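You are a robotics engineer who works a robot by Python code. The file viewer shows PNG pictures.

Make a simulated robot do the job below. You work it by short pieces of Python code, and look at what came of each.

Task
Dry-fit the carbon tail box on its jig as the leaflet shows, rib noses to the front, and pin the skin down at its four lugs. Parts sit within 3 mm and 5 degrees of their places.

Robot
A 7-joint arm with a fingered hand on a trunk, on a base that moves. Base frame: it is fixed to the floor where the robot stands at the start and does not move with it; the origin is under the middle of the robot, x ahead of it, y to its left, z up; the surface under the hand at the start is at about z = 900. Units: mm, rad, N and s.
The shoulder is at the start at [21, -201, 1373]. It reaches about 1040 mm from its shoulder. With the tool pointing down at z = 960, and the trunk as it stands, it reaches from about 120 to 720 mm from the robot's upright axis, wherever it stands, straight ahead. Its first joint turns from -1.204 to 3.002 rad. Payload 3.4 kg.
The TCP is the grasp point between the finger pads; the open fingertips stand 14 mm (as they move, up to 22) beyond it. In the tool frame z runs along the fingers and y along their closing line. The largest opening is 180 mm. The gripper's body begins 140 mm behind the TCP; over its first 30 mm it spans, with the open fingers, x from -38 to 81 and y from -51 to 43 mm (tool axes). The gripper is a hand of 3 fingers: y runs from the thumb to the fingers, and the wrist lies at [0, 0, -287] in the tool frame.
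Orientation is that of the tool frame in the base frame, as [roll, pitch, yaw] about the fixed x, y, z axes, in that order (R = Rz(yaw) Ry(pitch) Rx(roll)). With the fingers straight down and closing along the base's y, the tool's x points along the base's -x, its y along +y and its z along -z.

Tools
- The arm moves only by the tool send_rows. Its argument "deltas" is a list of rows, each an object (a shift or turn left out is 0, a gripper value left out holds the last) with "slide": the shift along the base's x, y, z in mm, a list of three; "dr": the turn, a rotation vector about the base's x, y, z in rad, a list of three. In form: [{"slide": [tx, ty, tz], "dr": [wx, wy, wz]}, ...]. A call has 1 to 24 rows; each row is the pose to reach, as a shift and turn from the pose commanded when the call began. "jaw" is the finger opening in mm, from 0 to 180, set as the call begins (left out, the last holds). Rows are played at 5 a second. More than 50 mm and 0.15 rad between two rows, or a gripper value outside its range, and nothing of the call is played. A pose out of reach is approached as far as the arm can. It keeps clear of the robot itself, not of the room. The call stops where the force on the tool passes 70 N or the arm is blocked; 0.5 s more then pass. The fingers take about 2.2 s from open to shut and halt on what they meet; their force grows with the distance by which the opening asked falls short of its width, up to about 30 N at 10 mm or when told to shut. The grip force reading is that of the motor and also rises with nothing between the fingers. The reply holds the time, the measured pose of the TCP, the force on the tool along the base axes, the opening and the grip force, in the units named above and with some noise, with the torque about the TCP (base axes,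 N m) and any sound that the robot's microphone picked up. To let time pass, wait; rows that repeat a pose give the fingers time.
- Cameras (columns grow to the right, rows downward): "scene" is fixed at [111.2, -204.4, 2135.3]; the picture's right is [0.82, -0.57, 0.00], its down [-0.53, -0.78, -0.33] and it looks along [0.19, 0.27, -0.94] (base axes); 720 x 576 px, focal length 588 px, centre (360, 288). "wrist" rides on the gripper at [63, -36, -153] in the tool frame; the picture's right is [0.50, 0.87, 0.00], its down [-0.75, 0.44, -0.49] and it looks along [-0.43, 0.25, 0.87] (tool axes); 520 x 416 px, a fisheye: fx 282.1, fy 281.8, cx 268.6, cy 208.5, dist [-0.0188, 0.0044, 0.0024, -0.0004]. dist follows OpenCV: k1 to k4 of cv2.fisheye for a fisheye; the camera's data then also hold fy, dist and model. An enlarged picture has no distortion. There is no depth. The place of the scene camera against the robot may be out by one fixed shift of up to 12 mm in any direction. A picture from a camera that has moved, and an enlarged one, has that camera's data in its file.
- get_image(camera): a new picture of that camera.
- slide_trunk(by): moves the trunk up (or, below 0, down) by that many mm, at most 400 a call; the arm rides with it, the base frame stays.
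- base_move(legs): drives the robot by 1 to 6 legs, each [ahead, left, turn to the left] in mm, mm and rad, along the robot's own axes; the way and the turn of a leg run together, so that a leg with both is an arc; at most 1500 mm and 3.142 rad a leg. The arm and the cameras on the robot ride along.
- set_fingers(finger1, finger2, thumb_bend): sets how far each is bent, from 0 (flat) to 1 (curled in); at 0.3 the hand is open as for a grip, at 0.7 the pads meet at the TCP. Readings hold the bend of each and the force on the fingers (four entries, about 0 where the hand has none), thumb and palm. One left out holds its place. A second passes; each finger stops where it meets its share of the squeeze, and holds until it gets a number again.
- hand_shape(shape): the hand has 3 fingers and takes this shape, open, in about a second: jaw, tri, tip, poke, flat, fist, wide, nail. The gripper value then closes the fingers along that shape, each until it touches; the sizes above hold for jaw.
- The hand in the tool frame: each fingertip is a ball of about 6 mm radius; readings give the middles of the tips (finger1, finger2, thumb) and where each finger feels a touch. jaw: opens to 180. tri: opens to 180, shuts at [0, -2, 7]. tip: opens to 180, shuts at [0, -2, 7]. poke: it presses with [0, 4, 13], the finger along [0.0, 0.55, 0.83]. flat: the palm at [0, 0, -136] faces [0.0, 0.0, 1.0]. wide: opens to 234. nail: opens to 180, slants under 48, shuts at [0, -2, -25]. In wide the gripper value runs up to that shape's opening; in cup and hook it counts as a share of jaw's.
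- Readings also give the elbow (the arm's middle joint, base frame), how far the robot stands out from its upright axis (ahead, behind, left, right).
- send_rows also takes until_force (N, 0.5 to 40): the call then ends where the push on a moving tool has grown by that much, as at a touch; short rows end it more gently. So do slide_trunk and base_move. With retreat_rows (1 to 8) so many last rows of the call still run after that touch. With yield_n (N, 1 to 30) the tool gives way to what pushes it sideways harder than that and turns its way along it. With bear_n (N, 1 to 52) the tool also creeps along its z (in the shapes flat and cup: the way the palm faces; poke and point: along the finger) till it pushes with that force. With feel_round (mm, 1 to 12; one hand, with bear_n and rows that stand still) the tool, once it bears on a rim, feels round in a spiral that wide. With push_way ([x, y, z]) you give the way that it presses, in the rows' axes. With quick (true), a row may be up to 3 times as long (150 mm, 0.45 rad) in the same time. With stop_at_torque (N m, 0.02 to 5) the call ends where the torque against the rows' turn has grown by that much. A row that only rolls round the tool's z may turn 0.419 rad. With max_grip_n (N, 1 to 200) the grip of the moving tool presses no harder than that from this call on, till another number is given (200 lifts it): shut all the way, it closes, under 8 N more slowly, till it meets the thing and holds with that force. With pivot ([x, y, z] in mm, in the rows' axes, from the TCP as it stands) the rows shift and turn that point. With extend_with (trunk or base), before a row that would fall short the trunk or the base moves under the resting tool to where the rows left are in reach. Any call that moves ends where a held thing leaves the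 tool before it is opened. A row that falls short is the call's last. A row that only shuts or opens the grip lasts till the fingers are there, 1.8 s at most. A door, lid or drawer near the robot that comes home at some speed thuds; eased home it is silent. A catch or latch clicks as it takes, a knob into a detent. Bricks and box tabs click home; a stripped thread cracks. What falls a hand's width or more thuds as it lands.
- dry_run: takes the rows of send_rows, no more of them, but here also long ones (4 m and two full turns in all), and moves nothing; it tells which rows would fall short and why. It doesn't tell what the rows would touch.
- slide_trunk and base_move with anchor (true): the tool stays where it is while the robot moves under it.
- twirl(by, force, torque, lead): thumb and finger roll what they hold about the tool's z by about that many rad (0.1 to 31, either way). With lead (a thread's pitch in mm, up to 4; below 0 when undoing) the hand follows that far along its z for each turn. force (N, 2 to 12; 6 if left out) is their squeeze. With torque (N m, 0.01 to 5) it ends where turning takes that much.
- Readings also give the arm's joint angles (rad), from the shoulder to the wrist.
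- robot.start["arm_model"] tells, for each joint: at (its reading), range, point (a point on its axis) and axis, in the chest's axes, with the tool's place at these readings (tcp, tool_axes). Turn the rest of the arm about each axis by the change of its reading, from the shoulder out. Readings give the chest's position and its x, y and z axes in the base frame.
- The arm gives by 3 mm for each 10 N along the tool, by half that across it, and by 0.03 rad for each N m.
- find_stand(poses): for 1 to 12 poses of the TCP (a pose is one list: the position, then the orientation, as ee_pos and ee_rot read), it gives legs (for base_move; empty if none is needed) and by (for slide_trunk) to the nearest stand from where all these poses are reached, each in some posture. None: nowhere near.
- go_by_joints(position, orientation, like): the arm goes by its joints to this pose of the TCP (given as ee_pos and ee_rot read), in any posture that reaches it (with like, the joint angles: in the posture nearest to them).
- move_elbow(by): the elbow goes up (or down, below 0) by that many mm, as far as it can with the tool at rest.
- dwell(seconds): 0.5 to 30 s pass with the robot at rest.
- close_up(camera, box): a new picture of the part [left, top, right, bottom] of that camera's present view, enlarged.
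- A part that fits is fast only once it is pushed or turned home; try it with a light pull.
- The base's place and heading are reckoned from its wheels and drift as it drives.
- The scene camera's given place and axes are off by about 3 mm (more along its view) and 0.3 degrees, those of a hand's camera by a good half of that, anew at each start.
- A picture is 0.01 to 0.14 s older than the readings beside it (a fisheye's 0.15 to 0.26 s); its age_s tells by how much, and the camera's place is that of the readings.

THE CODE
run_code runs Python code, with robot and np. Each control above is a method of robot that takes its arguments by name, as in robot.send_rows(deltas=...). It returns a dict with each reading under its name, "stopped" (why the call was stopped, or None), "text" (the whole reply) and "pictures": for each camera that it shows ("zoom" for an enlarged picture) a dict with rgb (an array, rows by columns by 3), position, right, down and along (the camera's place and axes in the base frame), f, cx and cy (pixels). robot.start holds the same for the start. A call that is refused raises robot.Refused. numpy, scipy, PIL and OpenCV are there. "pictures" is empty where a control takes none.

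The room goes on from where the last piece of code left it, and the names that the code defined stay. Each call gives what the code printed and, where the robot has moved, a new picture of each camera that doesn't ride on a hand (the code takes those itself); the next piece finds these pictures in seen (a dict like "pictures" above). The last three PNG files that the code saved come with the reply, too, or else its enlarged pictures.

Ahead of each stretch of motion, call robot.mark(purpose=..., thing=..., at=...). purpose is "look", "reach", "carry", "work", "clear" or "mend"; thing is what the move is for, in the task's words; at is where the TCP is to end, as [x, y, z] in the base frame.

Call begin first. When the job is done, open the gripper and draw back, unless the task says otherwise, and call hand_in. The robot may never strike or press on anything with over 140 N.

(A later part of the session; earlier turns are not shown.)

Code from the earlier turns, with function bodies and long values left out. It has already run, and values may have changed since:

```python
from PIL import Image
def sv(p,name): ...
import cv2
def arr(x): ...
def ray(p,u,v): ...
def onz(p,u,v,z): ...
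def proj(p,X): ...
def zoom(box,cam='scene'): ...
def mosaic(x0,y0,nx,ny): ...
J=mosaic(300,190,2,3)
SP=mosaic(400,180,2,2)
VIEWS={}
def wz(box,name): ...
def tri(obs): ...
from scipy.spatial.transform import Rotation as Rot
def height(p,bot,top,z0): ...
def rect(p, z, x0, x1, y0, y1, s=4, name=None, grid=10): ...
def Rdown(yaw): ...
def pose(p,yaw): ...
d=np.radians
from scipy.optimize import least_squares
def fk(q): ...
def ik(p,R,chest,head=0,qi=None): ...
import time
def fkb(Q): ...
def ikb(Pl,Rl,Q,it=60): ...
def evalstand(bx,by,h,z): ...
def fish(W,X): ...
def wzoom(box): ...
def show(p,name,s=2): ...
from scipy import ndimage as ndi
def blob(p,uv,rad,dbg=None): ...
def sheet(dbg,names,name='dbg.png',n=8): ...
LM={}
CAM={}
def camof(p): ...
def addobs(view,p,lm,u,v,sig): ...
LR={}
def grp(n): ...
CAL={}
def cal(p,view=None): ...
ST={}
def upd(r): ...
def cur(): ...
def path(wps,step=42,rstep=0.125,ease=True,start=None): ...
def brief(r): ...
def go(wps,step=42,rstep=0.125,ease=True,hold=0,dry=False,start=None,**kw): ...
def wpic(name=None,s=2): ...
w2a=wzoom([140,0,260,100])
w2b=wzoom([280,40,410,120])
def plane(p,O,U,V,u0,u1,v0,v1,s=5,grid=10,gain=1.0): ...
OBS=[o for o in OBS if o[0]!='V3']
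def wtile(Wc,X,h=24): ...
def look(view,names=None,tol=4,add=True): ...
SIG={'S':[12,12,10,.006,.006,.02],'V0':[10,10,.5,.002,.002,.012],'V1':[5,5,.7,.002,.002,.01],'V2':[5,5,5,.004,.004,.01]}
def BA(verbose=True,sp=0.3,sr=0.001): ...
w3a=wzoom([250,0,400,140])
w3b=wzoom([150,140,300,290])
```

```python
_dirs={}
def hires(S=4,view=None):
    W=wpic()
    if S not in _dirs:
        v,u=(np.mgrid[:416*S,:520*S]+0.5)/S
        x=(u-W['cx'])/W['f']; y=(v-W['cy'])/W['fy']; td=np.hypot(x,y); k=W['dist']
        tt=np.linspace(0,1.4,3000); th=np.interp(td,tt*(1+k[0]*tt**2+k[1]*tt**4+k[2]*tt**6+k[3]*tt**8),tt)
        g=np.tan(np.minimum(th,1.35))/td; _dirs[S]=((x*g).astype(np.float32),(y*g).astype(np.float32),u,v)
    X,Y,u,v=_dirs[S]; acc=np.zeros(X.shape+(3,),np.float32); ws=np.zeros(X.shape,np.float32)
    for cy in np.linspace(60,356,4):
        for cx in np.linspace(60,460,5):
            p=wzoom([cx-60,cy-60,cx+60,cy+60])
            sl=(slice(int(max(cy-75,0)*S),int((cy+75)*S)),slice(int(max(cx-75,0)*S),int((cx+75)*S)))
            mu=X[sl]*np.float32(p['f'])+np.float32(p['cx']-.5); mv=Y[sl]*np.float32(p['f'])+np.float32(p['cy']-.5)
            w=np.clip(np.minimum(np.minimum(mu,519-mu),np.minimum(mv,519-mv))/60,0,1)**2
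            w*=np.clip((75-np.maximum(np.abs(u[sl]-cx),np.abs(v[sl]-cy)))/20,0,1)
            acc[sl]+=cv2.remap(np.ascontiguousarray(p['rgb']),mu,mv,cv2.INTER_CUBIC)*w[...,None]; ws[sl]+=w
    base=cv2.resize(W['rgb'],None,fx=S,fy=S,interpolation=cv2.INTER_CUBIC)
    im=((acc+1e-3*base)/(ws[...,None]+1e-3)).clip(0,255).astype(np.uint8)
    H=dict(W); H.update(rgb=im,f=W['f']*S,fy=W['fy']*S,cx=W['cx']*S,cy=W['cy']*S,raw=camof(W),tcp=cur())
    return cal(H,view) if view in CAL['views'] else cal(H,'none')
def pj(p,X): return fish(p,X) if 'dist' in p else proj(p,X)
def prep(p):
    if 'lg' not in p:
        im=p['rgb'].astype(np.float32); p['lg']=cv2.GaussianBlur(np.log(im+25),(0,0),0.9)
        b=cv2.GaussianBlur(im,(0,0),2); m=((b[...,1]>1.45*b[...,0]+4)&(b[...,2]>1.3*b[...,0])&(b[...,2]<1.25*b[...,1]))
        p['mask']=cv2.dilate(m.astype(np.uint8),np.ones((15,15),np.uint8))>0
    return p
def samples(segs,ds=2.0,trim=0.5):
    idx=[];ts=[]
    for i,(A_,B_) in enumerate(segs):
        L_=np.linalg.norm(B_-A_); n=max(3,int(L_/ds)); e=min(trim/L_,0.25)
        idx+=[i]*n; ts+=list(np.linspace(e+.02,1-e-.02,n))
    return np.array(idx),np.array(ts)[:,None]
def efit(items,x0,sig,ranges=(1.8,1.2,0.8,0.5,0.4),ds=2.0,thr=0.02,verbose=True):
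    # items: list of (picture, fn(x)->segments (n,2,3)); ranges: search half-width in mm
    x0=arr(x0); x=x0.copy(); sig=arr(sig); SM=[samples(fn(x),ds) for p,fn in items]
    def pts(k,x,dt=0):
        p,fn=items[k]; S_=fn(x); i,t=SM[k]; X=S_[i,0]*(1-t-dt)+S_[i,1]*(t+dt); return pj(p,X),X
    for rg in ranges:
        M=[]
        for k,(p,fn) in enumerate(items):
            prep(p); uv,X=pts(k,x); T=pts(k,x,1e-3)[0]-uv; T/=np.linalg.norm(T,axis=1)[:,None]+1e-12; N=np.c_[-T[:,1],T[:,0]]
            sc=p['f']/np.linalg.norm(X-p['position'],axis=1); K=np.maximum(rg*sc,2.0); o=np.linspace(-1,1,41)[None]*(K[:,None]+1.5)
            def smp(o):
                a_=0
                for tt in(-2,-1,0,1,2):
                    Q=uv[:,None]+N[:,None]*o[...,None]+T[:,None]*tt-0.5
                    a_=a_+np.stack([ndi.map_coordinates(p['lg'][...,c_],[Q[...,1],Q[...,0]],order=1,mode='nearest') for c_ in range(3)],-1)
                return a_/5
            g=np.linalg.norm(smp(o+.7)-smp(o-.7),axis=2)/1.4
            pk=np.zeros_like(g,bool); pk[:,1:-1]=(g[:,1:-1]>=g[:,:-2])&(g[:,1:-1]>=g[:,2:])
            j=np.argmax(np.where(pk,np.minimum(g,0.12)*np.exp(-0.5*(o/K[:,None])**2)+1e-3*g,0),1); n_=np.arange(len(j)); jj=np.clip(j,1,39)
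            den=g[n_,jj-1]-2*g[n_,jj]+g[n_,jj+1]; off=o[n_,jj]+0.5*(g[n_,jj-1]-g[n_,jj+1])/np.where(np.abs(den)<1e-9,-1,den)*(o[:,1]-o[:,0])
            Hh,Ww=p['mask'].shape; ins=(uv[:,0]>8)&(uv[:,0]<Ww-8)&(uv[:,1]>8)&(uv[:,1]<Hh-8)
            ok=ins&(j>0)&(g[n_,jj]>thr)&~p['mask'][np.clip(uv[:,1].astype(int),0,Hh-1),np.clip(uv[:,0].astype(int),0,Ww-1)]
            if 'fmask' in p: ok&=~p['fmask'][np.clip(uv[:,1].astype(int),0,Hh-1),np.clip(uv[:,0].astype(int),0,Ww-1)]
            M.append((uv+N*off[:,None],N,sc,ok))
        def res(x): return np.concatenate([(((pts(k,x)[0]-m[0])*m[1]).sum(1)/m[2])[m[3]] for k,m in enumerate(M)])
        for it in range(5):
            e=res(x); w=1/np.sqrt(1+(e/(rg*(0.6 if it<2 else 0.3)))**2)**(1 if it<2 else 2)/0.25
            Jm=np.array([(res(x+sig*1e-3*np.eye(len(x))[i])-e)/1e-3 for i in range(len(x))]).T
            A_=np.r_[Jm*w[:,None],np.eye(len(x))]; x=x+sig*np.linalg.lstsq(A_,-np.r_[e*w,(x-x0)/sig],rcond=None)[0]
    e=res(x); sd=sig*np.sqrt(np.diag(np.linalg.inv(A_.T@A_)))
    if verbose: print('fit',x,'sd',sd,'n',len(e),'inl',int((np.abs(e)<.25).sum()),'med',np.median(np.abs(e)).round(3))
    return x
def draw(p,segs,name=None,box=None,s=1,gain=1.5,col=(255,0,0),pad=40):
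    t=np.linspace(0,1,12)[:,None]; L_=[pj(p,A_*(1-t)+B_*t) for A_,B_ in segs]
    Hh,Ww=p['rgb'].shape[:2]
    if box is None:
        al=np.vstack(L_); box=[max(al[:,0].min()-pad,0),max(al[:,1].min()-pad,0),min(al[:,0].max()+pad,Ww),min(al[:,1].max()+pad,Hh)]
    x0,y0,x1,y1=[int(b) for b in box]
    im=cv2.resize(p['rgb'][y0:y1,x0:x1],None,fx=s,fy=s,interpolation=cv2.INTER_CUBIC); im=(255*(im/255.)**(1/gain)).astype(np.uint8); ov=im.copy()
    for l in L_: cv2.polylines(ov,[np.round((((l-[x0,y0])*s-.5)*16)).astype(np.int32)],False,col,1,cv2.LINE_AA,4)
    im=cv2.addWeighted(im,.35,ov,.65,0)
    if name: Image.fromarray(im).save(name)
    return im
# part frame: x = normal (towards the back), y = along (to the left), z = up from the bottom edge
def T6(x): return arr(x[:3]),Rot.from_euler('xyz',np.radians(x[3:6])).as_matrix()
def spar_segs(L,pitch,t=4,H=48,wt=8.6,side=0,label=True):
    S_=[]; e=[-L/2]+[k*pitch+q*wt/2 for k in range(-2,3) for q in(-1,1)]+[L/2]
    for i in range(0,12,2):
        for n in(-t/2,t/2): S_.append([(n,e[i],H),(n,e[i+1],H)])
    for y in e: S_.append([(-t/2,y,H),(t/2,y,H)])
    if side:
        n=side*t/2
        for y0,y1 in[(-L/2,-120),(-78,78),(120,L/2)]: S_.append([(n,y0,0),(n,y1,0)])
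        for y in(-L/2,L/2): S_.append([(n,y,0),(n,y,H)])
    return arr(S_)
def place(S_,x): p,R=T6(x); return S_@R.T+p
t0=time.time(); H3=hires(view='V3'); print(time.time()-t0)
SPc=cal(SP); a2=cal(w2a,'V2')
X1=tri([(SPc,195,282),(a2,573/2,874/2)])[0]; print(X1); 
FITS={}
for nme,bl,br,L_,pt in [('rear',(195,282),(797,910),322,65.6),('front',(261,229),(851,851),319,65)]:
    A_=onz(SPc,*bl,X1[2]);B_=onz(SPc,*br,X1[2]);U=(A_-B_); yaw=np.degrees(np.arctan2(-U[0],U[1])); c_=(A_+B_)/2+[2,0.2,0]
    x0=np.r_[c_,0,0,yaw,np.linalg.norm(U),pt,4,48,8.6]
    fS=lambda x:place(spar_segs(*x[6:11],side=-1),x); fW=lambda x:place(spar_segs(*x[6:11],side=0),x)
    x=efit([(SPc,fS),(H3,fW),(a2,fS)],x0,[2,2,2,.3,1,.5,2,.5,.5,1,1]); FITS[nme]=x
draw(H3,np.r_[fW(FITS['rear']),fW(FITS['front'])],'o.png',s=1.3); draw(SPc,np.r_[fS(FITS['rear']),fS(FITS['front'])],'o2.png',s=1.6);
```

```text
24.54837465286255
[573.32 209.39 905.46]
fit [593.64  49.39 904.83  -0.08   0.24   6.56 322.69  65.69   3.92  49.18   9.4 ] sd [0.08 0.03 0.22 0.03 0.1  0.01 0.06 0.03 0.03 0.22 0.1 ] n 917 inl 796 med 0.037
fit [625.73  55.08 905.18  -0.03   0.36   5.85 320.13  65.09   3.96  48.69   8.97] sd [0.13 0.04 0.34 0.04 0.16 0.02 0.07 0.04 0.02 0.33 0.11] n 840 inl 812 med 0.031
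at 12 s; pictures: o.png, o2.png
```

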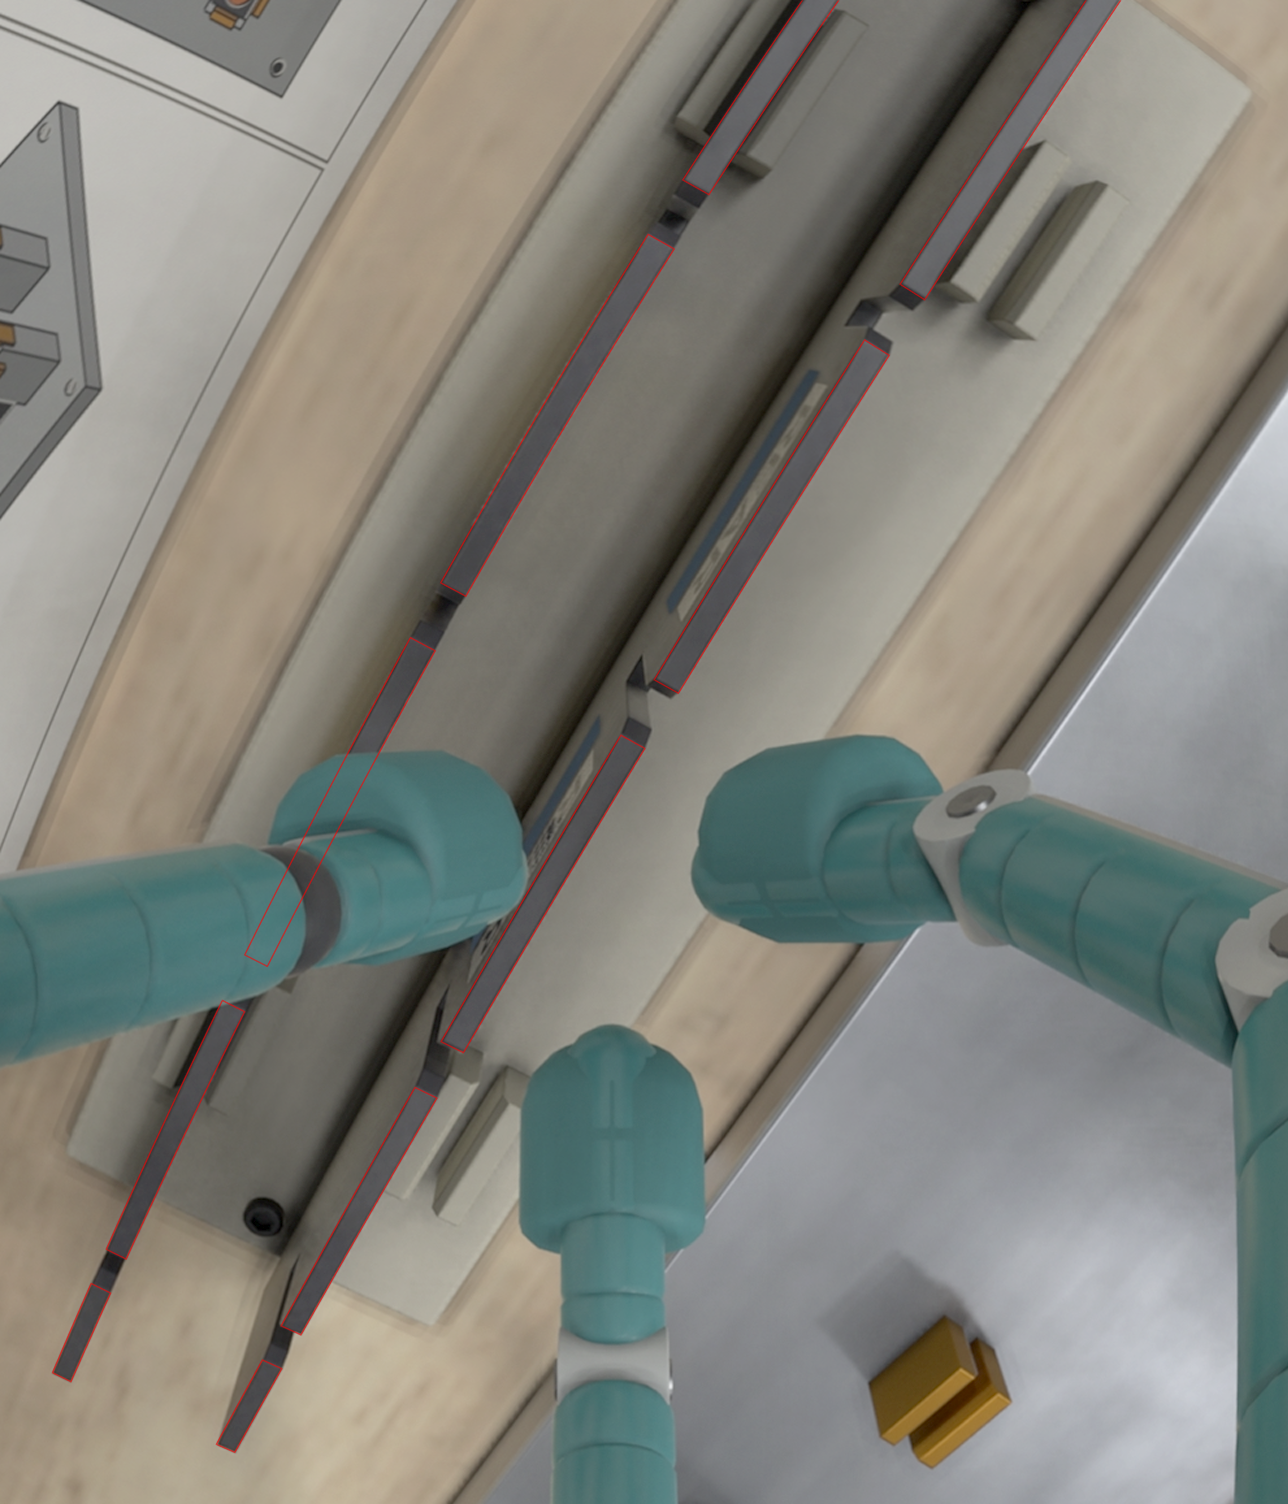

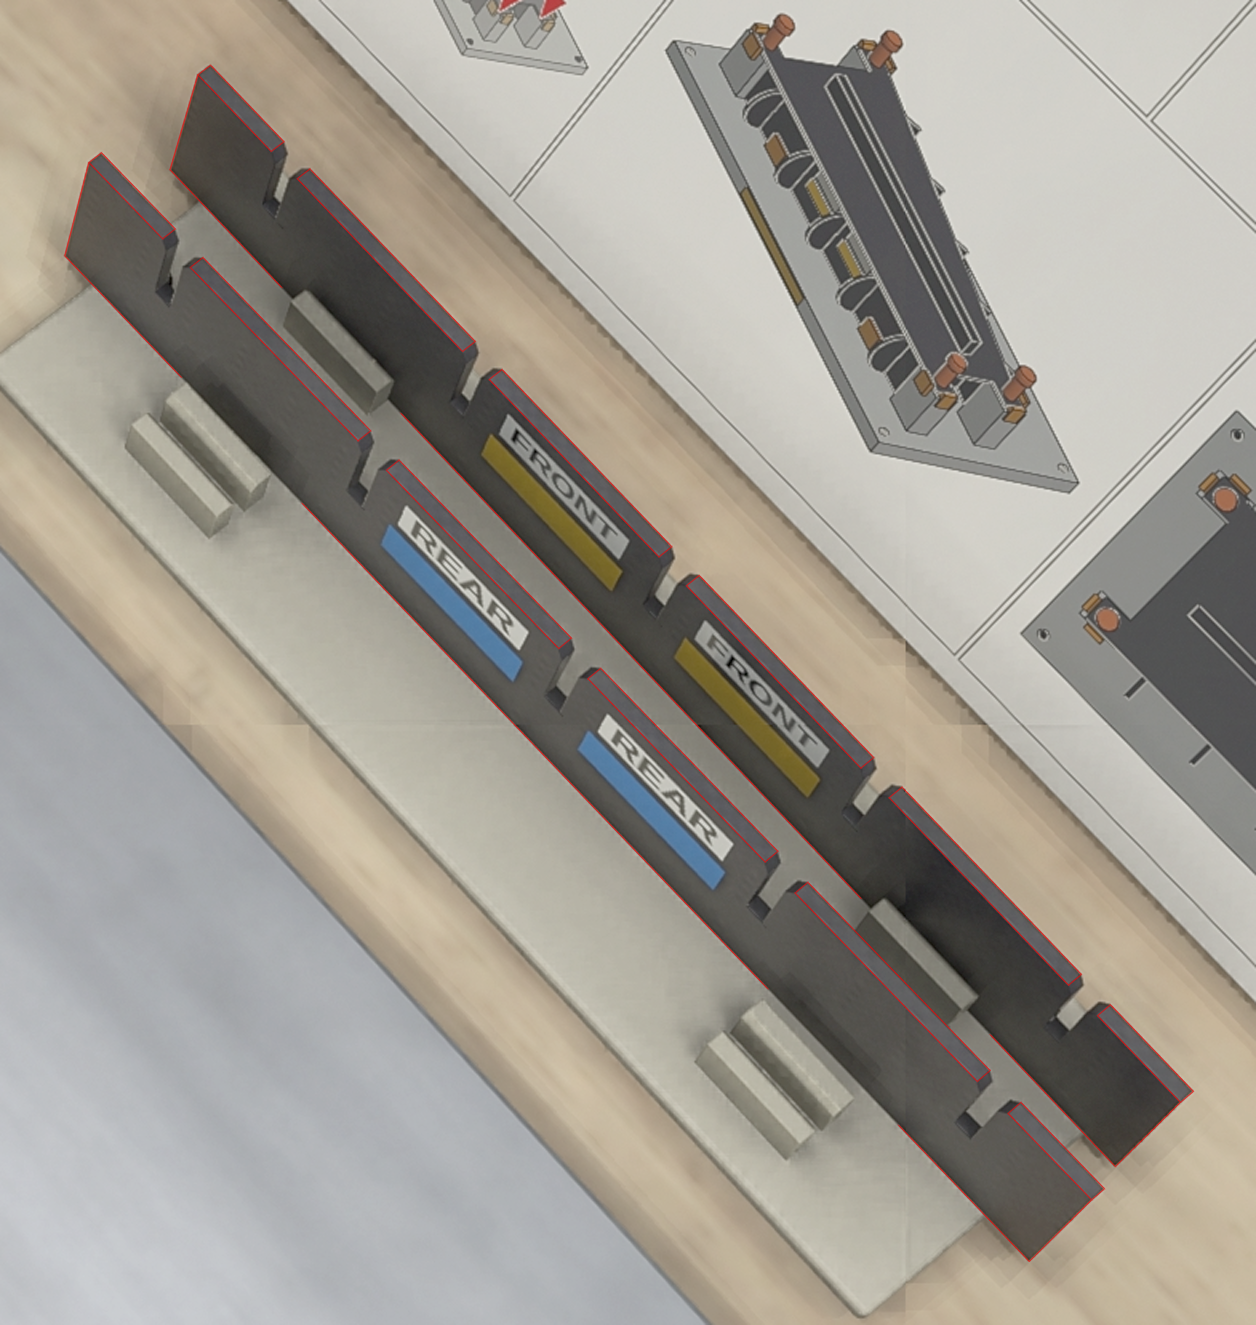

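```python
def jigframe():
    O=(LM['hFL']+LM['hFR'])/2; U=(LM['sFL']-LM['sFR'])+(LM['sRL']-LM['sRR'])+(LM['hFL']-LM['hFR']); yaw=np.degrees(np.arctan2(-U[0],U[1]))
    return O,yaw
O,JY=jigframe(); RJ=Rot.from_euler('z',d(JY)).as_matrix(); print(O,JY)
for n in ['hFL','hFR','hRL','hRR','sFL','sFR','sRL','sRR']: print(n,RJ.T@(LM[n]-O))
Jc=cal(J); b2=cal(w2b,'V2'); a0=cal(VIEWS['w0a'],'V0')
print('clip',[RJ.T@(tri(o)[0]-O) for o in [[(Jc,645,478),(b2,41,258.5)],[(Jc,376,681),(b2,355,372)]]])
ims=[]
for cx_,cy_ in [(0,97),(0,-97),(124,97),(96,-97)]:
    ims.append(np.vstack([plane(p,O+RJ@[cx_,cy_,-33],-RJ[:,1],RJ[:,0],-22,22,-20,20,9,grid=5,gain=1.2) for p in (Jc,H3)]))
Image.fromarray(np.hstack(ims)).save('o.png')
ims=[]
for cx_,cy_ in [(0,178),(0,-178),(135,178),(85,-178)]:
    ims.append(plane(Jc,O+RJ@[cx_,cy_,0],-RJ[:,1],RJ[:,0],-28,28,-28,28,7,grid=5,gain=1.0))
Image.fromarray(np.hstack(ims)).save('o2.png')
```

```text
[337.21  25.41 962.76] 5.8768876211304235
hFL [ -0.02 178.08   0.  ]
hFR [   0.02 -178.08    0.  ]
hRL [135.16 178.2    0.  ]
hRR [  85.02 -178.09    0.  ]
sFL [-46.87 203.09 -48.97]
sFR [ -46.89 -203.09  -48.97]
sRL [177.36 203.16 -48.97]
sRR [ 177.34 -203.06  -48.97]
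clip [array([134.05, 108.72, -34.18]), array([  8.03, 109.29, -31.57])]
at 12 s; pictures: o.png, o2.png
```

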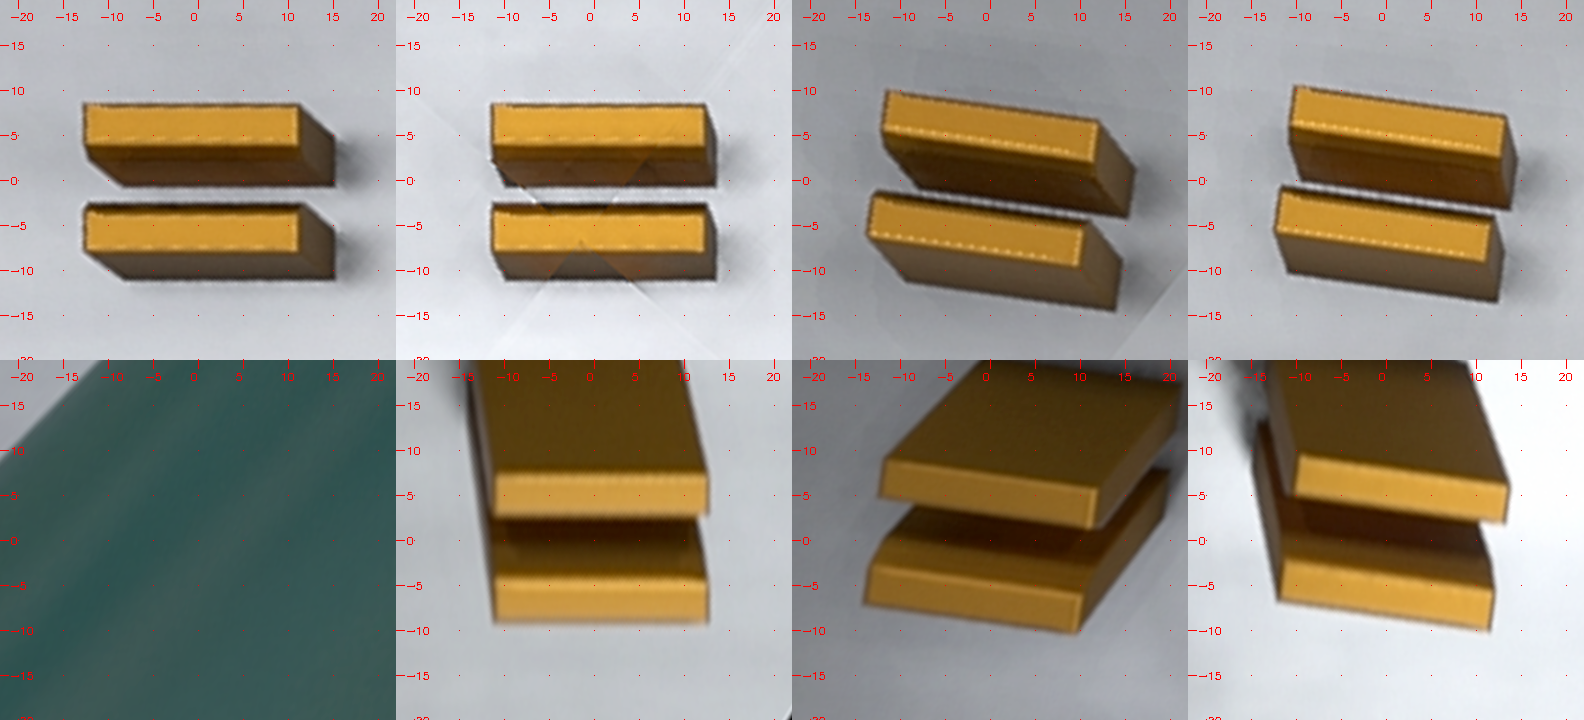

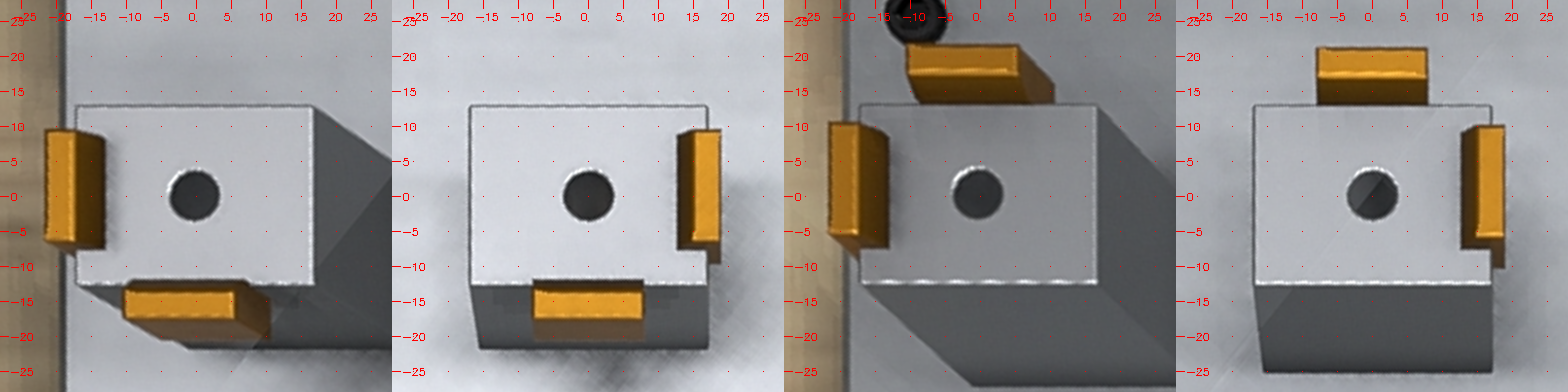

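```python
def clip_segs(gi=3.65,go_=8.0,L=12):
    S_=[]
    for q in(-1,1):
        S_+=[[(q*gi,-L,0),(q*gi,L,0)],[(q*go_,-L,0),(q*go_,L,0)],[(q*gi,-L,0),(q*go_,-L,0)],[(q*gi,L,0),(q*go_,L,0)]]
    return arr(S_)
def jig2w(S_): return S_@RJ.T+O
for cx_,cy_,an in [(0,97.6,0),(0,-97.6,0),(123.8,97.6,-8),(96.4,-97.6,-8)]:
    f_=lambda x:jig2w(place(clip_segs(x[4],x[5],x[6]),[x[0],x[1],x[2],0,0,x[3]]))
    its=[(Jc,f_),(H3,f_)]+([(b2,f_)] if cy_>0 else [(a0,f_)])
    x=efit(its,[cx_,cy_,-32.3,an,3.65,8,12],[1,1,1,.3,.2,.2,.2],ranges=(.8,.6,.4,.4),ds=1)
def circ(p,X,r):
    v=X-p['position']; v/=np.linalg.norm(v); e1=np.cross(v,[0,0,1.]); e1/=np.linalg.norm(e1); e2=np.cross(v,e1)
    th=np.linspace(0,2*np.pi,25); C=X+r*(np.outer(np.cos(th),e1)+np.outer(np.sin(th),e2)); return np.stack([C[:-1],C[1:]],1)
p_,R_=cur(); segs=np.concatenate([circ(H3,p_+R_@arr(t),6) for t in ST['fingertips']])
draw(H3,segs,'o.png',s=2.4,pad=90);
```

```text
fit [  0.07  97.65 -31.86  -0.04   3.65   8.17  11.9 ] sd [0.03 0.06 0.07 0.15 0.03 0.03 0.06] n 220 inl 189 med 0.051
fit [  0.2  -97.59 -32.13   0.01   3.49   8.2   12.05] sd [0.02 0.05 0.04 0.15 0.04 0.03 0.05] n 330 inl 259 med 0.05
fit [123.77  97.73 -32.25  -8.08   3.81   8.12  11.96] sd [0.02 0.05 0.06 0.15 0.03 0.03 0.05] n 336 inl 302 med 0.08
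fit [ 96.44 -97.63 -32.11  -8.07   3.59   8.21  12.09] sd [0.03 0.06 0.04 0.16 0.04 0.03 0.06] n 333 inl 266 med 0.071
at 12 s; pictures: o.png
```

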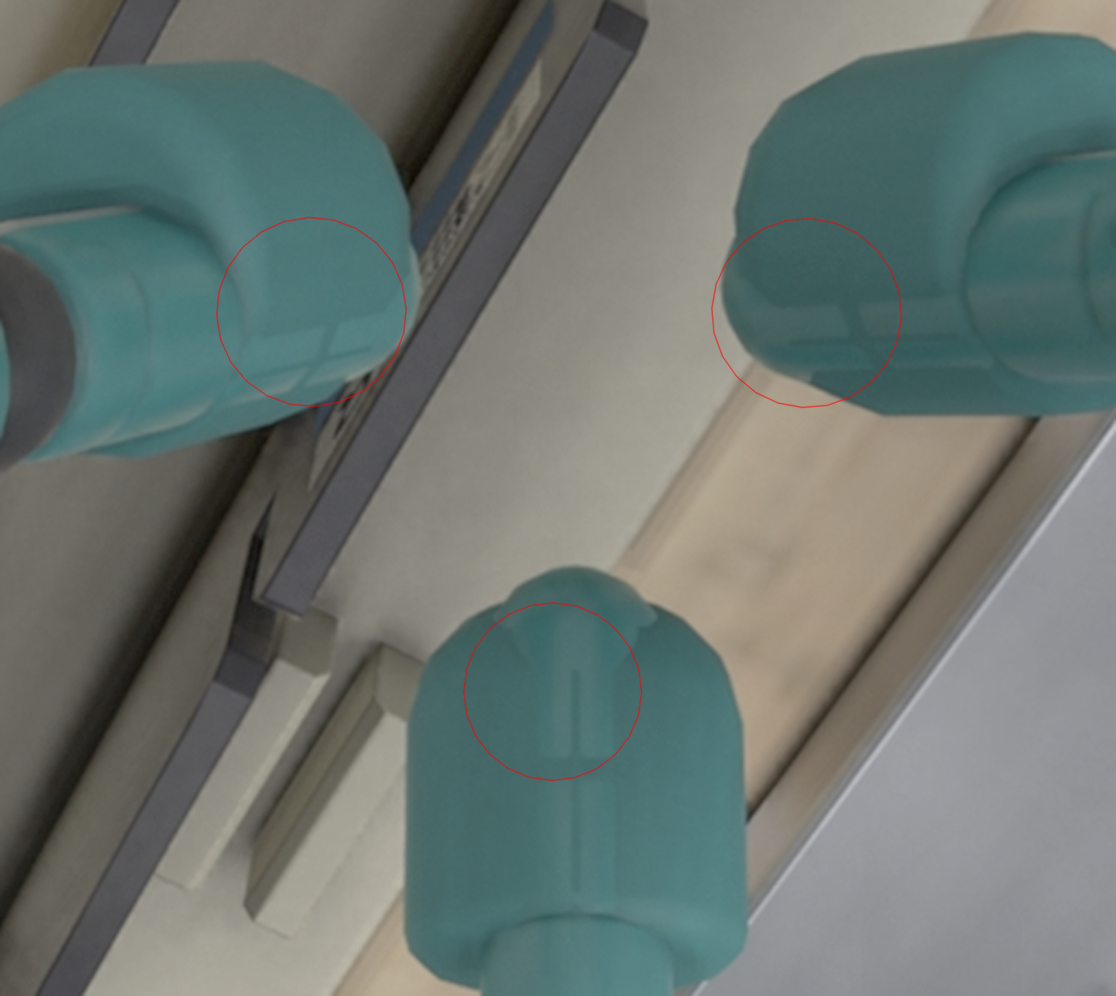

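```python
def gripose(x,s,h,ny=3.3,n0=0):
    p,R=T6(x); yaw=x[5]
    Rz=Rot.from_euler('z',d(yaw)).as_matrix(); c_=p+R@[n0,s,h]
    return c_-Rz[:,0]*ny,Rdown(d(90+yaw))
gp,gR=gripose(FITS['rear'],20,30); print(gp)
robot.mark(purpose='reach',thing='rear spar',at=gp.round(1).tolist())
r=go([(gp+[0,0,50],gR),(gp,gR)],step=12,jaw=19,until_force=5)
r=upd(robot.dwell(seconds=0.5)); brief(r)
show(wzoom([170,100,330,260]),'w.png')
```

```text
[588.2   68.94 934.81]
t 15.2 pos [588.2  67.8 933.9] yaw 96.64 z-axis*1e3 [ 3.8  -1.57] F [-0.9, 0.8, 2.5] M [0.01, -0.11, 0.01] open 18.4 grip 0.0 stopped None
    finger forces: [0.0, 0.0, 0.1, 0.1, 2.6, 0.0]
    fingertips: [[12.9, 8.3, 7.2], [-13.0, 8.3, 7.1], [0.7, -15.4, 6.7]]
    touch: [-, -, [1.3, -39.3, -22.6]]
    joint angles: [-0.942, 0.817, 1.141, 1.587, -1.99, 1.62, 0.403]
    joints allow a turn about the tool's z of: [2.793, -3.316]
t 15.7 pos [588.3  67.7 934. ] yaw 96.69 z-axis*1e3 [ 5.67 -0.34] F [-1.9, -0.7, 1.9] M [0.02, -0.14, 0.02] open 17.3 grip 0.1 stopped None
    mean force: [-1.67, 0.42, 2.4]
    finger forces: [0.1, 0.0, 0.0, 0.0, 2.9, 0.0]
    fingertips: [[12.9, 8.3, 7.2], [-13.0, 8.3, 7.1], [0.7, -15.4, 6.7]]
    touch: [-, -, [0.5, -39.3, -22.5]]
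    joint angles: [-0.942, 0.817, 1.141, 1.587, -1.99, 1.618, 0.403]
at 16 s; pictures: scene, w.png
```

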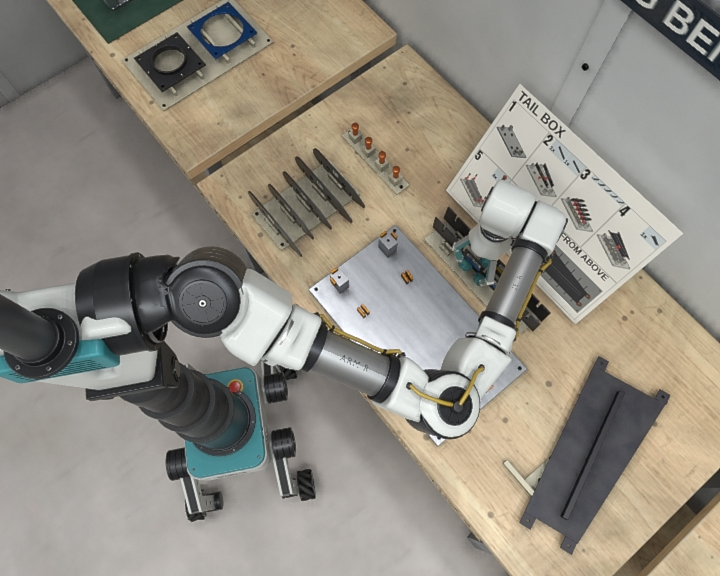

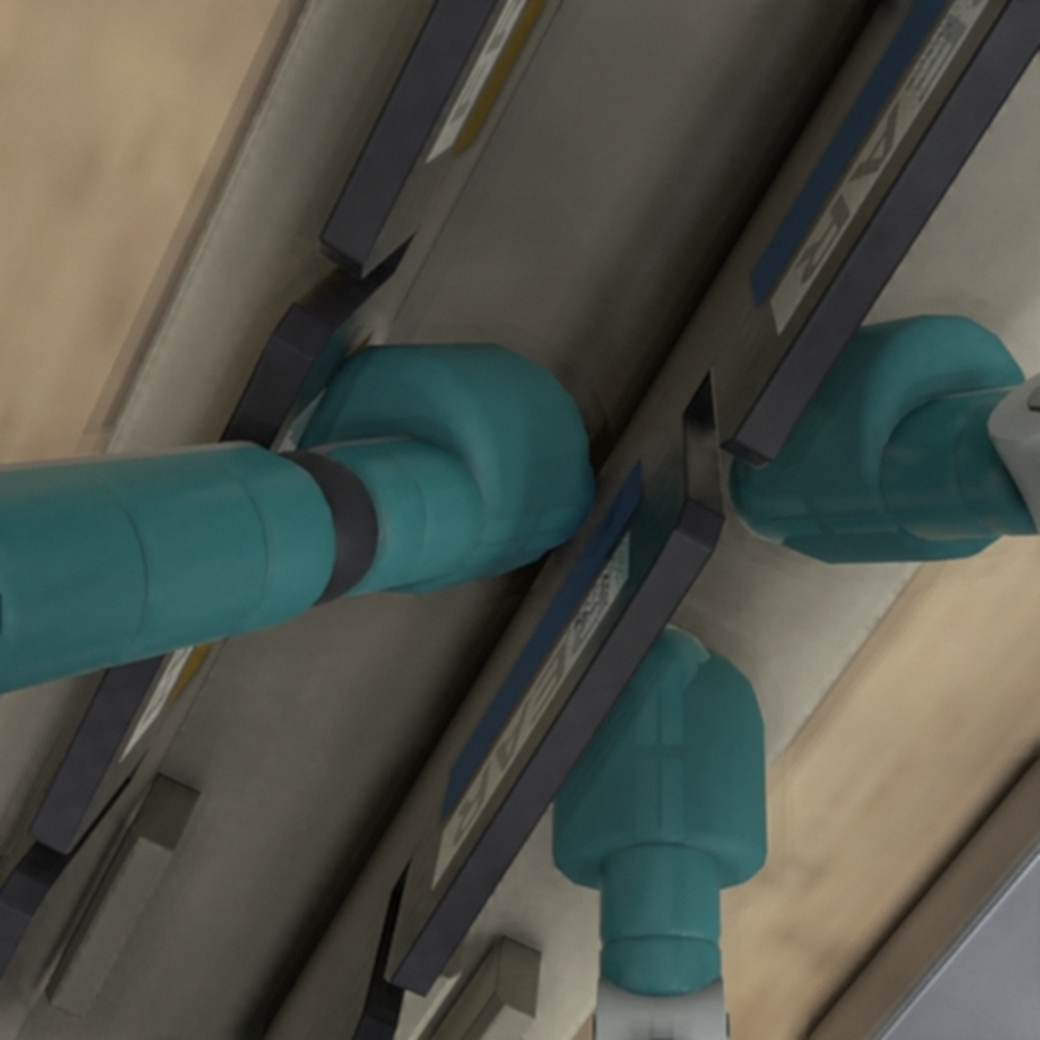

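```python
r=upd(robot.send_rows(deltas=[{}]*4,jaw=0)); brief(r)
r=upd(robot.dwell(seconds=0.5)); brief(r)
show(wzoom([170,100,330,260]),'w.png')
```

```text
t 17.2 pos [588.   69.7 933.2] yaw 96.58 z-axis*1e3 [ 2.69 -0.7 ] F [0.0, 0.7, -0.5] M [0.02, -0.01, -0.04] open 2.6 grip 29.9 stopped None
    mean force: [-0.06, -0.01, 0.3]
    finger forces: [0.0, 0.1, 0.0, 0.0, 29.5, 0.1]
    fingertips: [[3.0, 3.7, 6.0], [-3.3, 5.1, 5.9], [-0.5, -6.3, 6.7]]
    touch: [-, -, [0.1, -3.4, 6.4]]
    joint angles: [-0.941, 0.819, 1.138, 1.583, -1.99, 1.62, 0.403]
    joints allow a turn about the tool's z of: [2.793, -3.316]
t 17.8 pos [587.9  69.7 933.2] yaw 96.58 z-axis*1e3 [ 2.69 -0.7 ] F [-0.1, 0.1, -0.1] M [0.02, -0.01, -0.02] open 2.6 grip 30.0 stopped None
    mean force: [-0.07, -0.27, -0.07]
    finger forces: [0.1, 0.0, 0.0, 0.1, 29.6, 0.0]
    fingertips: [[3.0, 3.7, 6.0], [-3.3, 5.1, 5.9], [-0.5, -6.3, 6.7]]
    touch: [-, -, [-0.2, -3.9, 5.8]]
    joint angles: [-0.941, 0.819, 1.138, 1.583, -1.99, 1.62, 0.403]
at 18 s; pictures: scene, w.png
```

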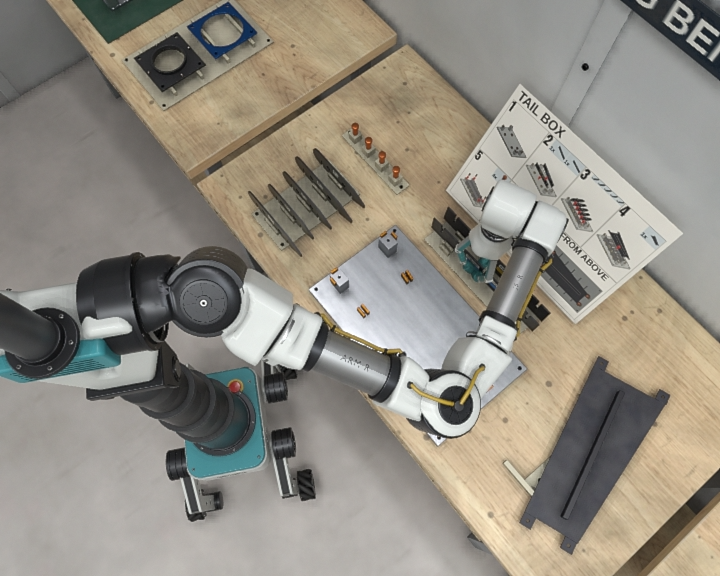

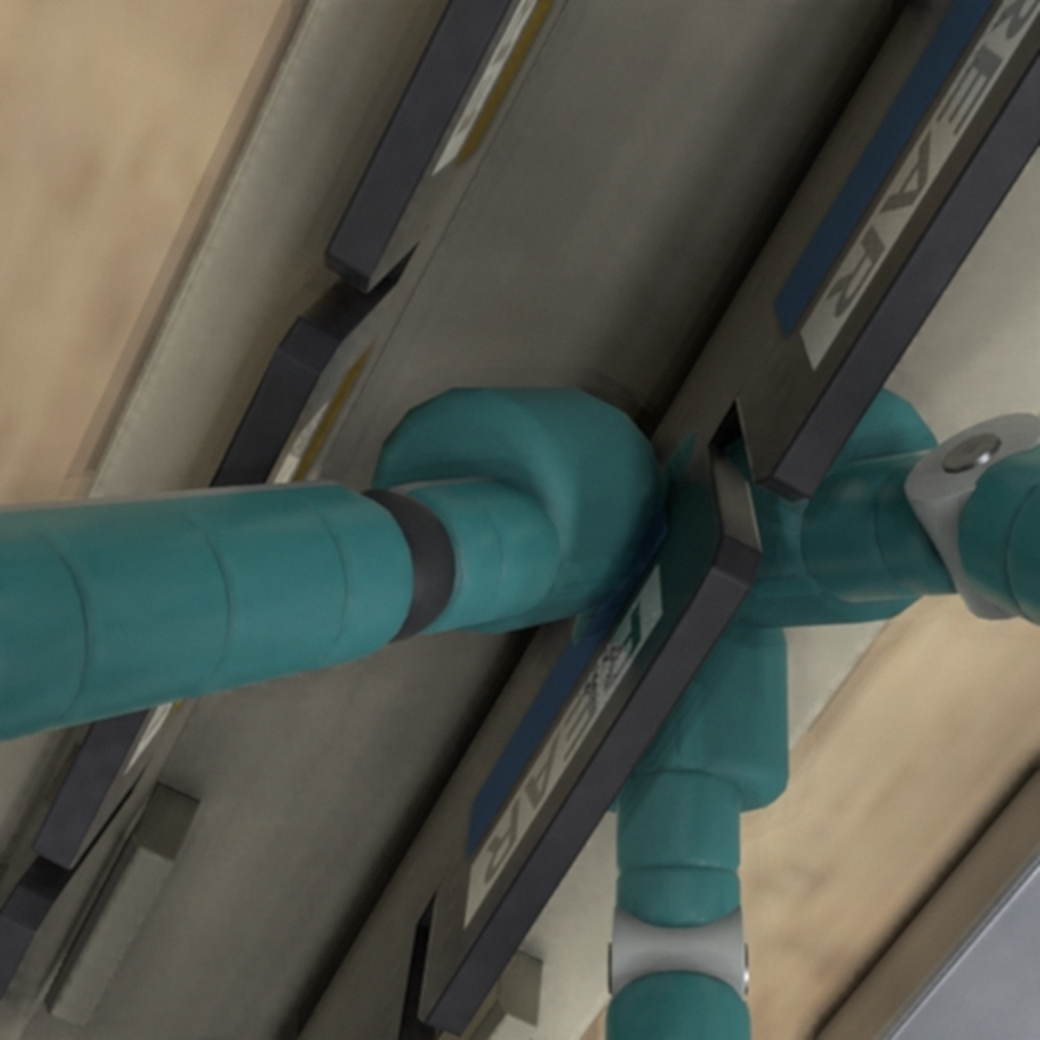

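```python
robot.mark(purpose='carry',thing='rear spar',at=[445,55,945])
p,R=cur()
r=go([(p+[0,0,16],R)],step=8)
r=upd(robot.dwell(seconds=0.5)); brief(r)
H=hires(S=3); show(H,'w.png',1)
```

```text
t 18.8 pos [588.2  66.9 949.6] yaw 96.58 z-axis*1e3 [2.58 0.3 ] F [0.4, -0.6, -0.7] M [0.05, 0.03, 0.02] open 2.6 grip 30.2 stopped None
    finger forces: [0.0, 0.0, 0.0, 0.0, 29.5, 0.0]
    fingertips: [[3.0, 3.7, 6.0], [-3.3, 5.1, 5.9], [-0.5, -6.3, 6.7]]
    touch: [-, -, [-0.1, -3.1, 6.2]]
    joint angles: [-0.956, 0.824, 1.176, 1.599, -1.976, 1.649, 0.408]
    joints allow a turn about the tool's z of: [2.793, -3.316]
t 19.3 pos [588.3  66.9 949.8] yaw 96.58 z-axis*1e3 [2.58 0.3 ] F [-0.3, 0.0, -0.5] M [0.01, 0.0, 0.0] open 2.6 grip 29.8 stopped None
    mean force: [-0.05, -0.23, -1.02]
    finger forces: [0.1, 0.0, 0.0, 0.1, 29.5, 0.0]
    fingertips: [[3.0, 3.7, 6.0], [-3.3, 5.1, 5.9], [-0.5, -6.3, 6.7]]
    touch: [-, -, [1.1, -3.0, 5.5]]
    joint angles: [-0.956, 0.826, 1.176, 1.599, -1.976, 1.649, 0.408]
at 19 s; pictures: scene, w.png
```

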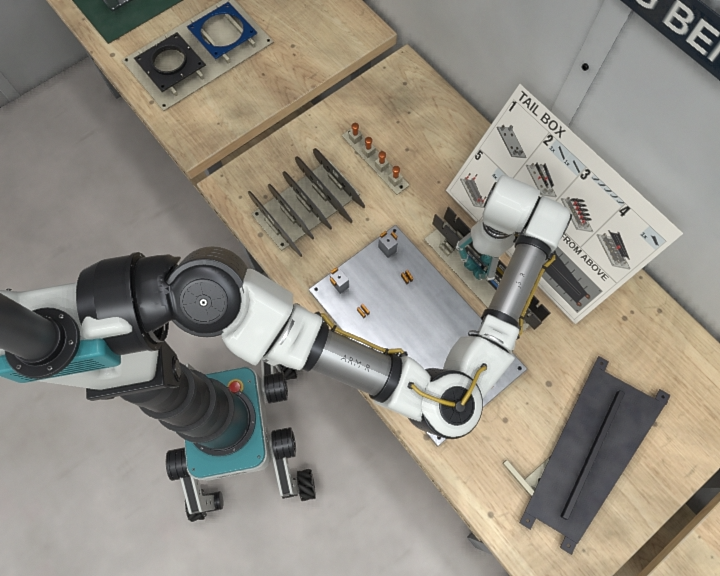

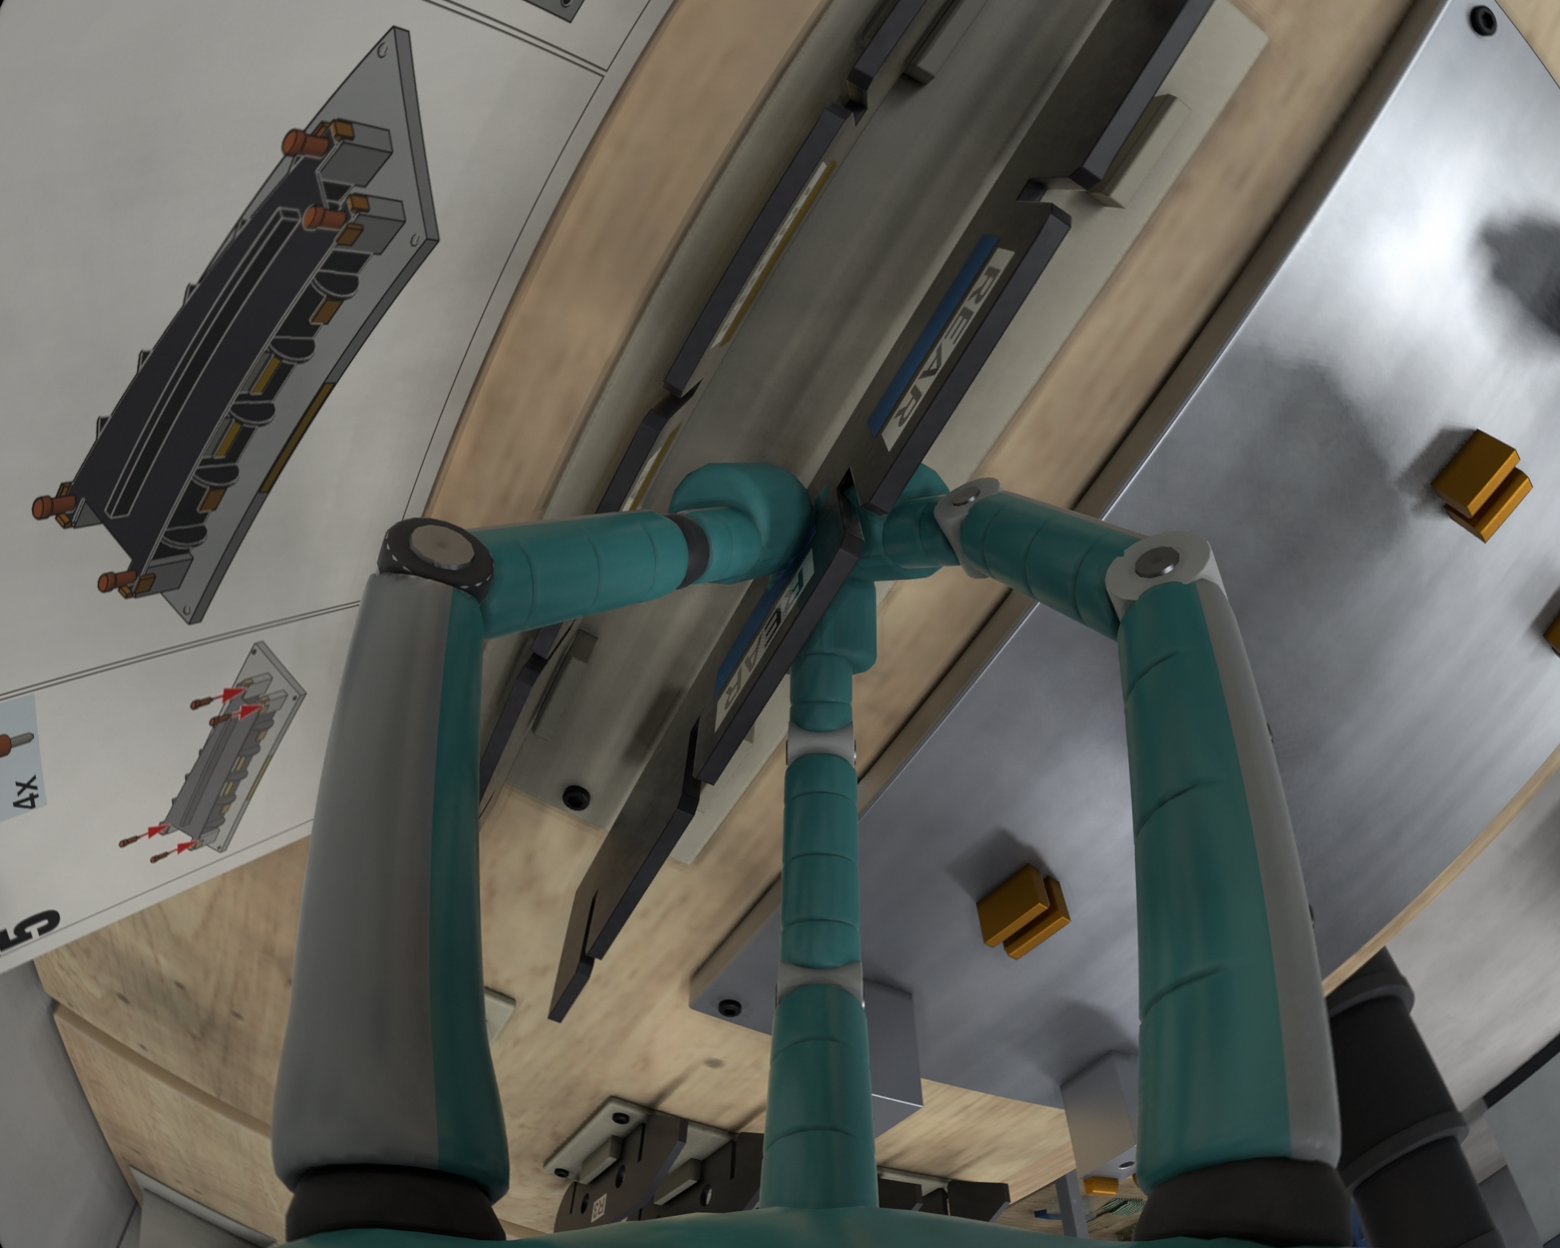

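```python
def pnp(p,P3,uv,x0,sig):
    x0=arr(x0);sig=arr(sig)
    s=least_squares(lambda x:np.r_[((pj(p,place(arr(P3),x))-arr(uv))/2).ravel(),(x-x0)/sig],x0,loss='soft_l1'); print('pnp',s.x,s.fun[:-6].round(1)); return s.x
def label_segs(k,side,q):
    S_=[]
    for c_ in(-k/2,k/2):
        for w,h0,h1 in[(q[0],q[1],q[2]),(q[3],q[4],q[5])]:
            n=side*2.1; a_,b_=c_-w/2,c_+w/2
            S_+=[[(n,a_,h0),(n,b_,h0)],[(n,a_,h1),(n,b_,h1)],[(n,a_,h0),(n,a_,h1)],[(n,b_,h0),(n,b_,h1)]]
    return arr(S_)
for nme in('rear','front'):
    xx=FITS[nme]; q=efit([(SPc,lambda q:place(label_segs(xx[7],-1,q),xx))],[40.5,31.5,44,44.3,16.5,29.4],[1]*6,ds=1); FITS[nme+'lab']=q
def sparM(nme,side):
    xx=FITS[nme]; return np.r_[spar_segs(xx[6],xx[7],4,49,9.2,side),label_segs(xx[7],side,FITS[nme+'lab'])]
x0=FITS['rear'][:6]+[-1,-1,16,0,0,0]
x=pnp(H,[(2,161.4,49),(-2,161.4,49),(2,61,49),(-2,61,49),(2,4.6,49),(-2,4.6,49),(2,-61,49),(-2,-61,49),(2,161.4,0)],[(549,1019),(561,1022),(693,775),(712,782),(845,537),(864,548),(1052,212),(1071,224),(579,882)],x0,[5,5,5,5,5,5])
M=sparM('rear',1)
x=efit([(H,lambda x:place(M,x))],x,[2]*6,ranges=(1,.8,.5,.4))
draw(H,place(M,x),'o.png',s=1.5)
XH=x; HH=H
def lmcheck(H,names=None):
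    out=[]
    for n in (names or LM):
        X=LM[n]; uv=fish(H,X)*282.1/H['f']
        if n not in LR or not(3<uv[0]<517 and 3<uv[1]<413): continue
        s=8;E=LR[n]*3.2; q=dict(rgb=plane(H,X,[1,0,0],[0,1,0],-E,E,-E,E,s,grid=0)); b_=blob(q,(E*s,E*s),LR[n]*s*1.05)
        if b_ and 0.85<b_[2]<1.35 and b_[3]>15: print(n,np.array([b_[0]/s-E,E-b_[1]/s]),round(b_[2],2))
lmcheck(H); p,R=cur(); print(R.T@(H['raw'][0]-p))
```

```text
fit [40.28 32.3  44.04 44.23 17.24 29.47] sd [0.09 0.07 0.07 0.08 0.07 0.07] n 432 inl 432 med 0.019
fit [40.32 32.17 43.7  44.16 17.18 29.32] sd [0.09 0.07 0.07 0.08 0.06 0.06] n 432 inl 432 med 0.015
pnp [589.76  47.97 921.73   1.95  -0.29   7.16] [-0.8 -0.9  0.   0.1  2.8 -1.2  2.3 -0.8 -0.9  2.  -0.4  1.7 -0.2 -1.1  0.4 -0.1 -0.5  6. ]
fit [591.    48.41 923.24   1.11  -1.48   7.32] sd [0.06 0.1  0.22 0.11 0.05 0.03] n 513 inl 472 med 0.04
sRR [-1.26 -1.97] 1.02
sRL [-2.27  0.78] 1.15
k3 [-2.14  0.62] 1.0
k4 [  4.08 -11.73] 1.3
k8 [-1.36  2.89] 0.98
k9 [-1.42  3.4 ] 1.01
[  62.88  -35.93 -152.71]
at 19 s; pictures: o.png
```

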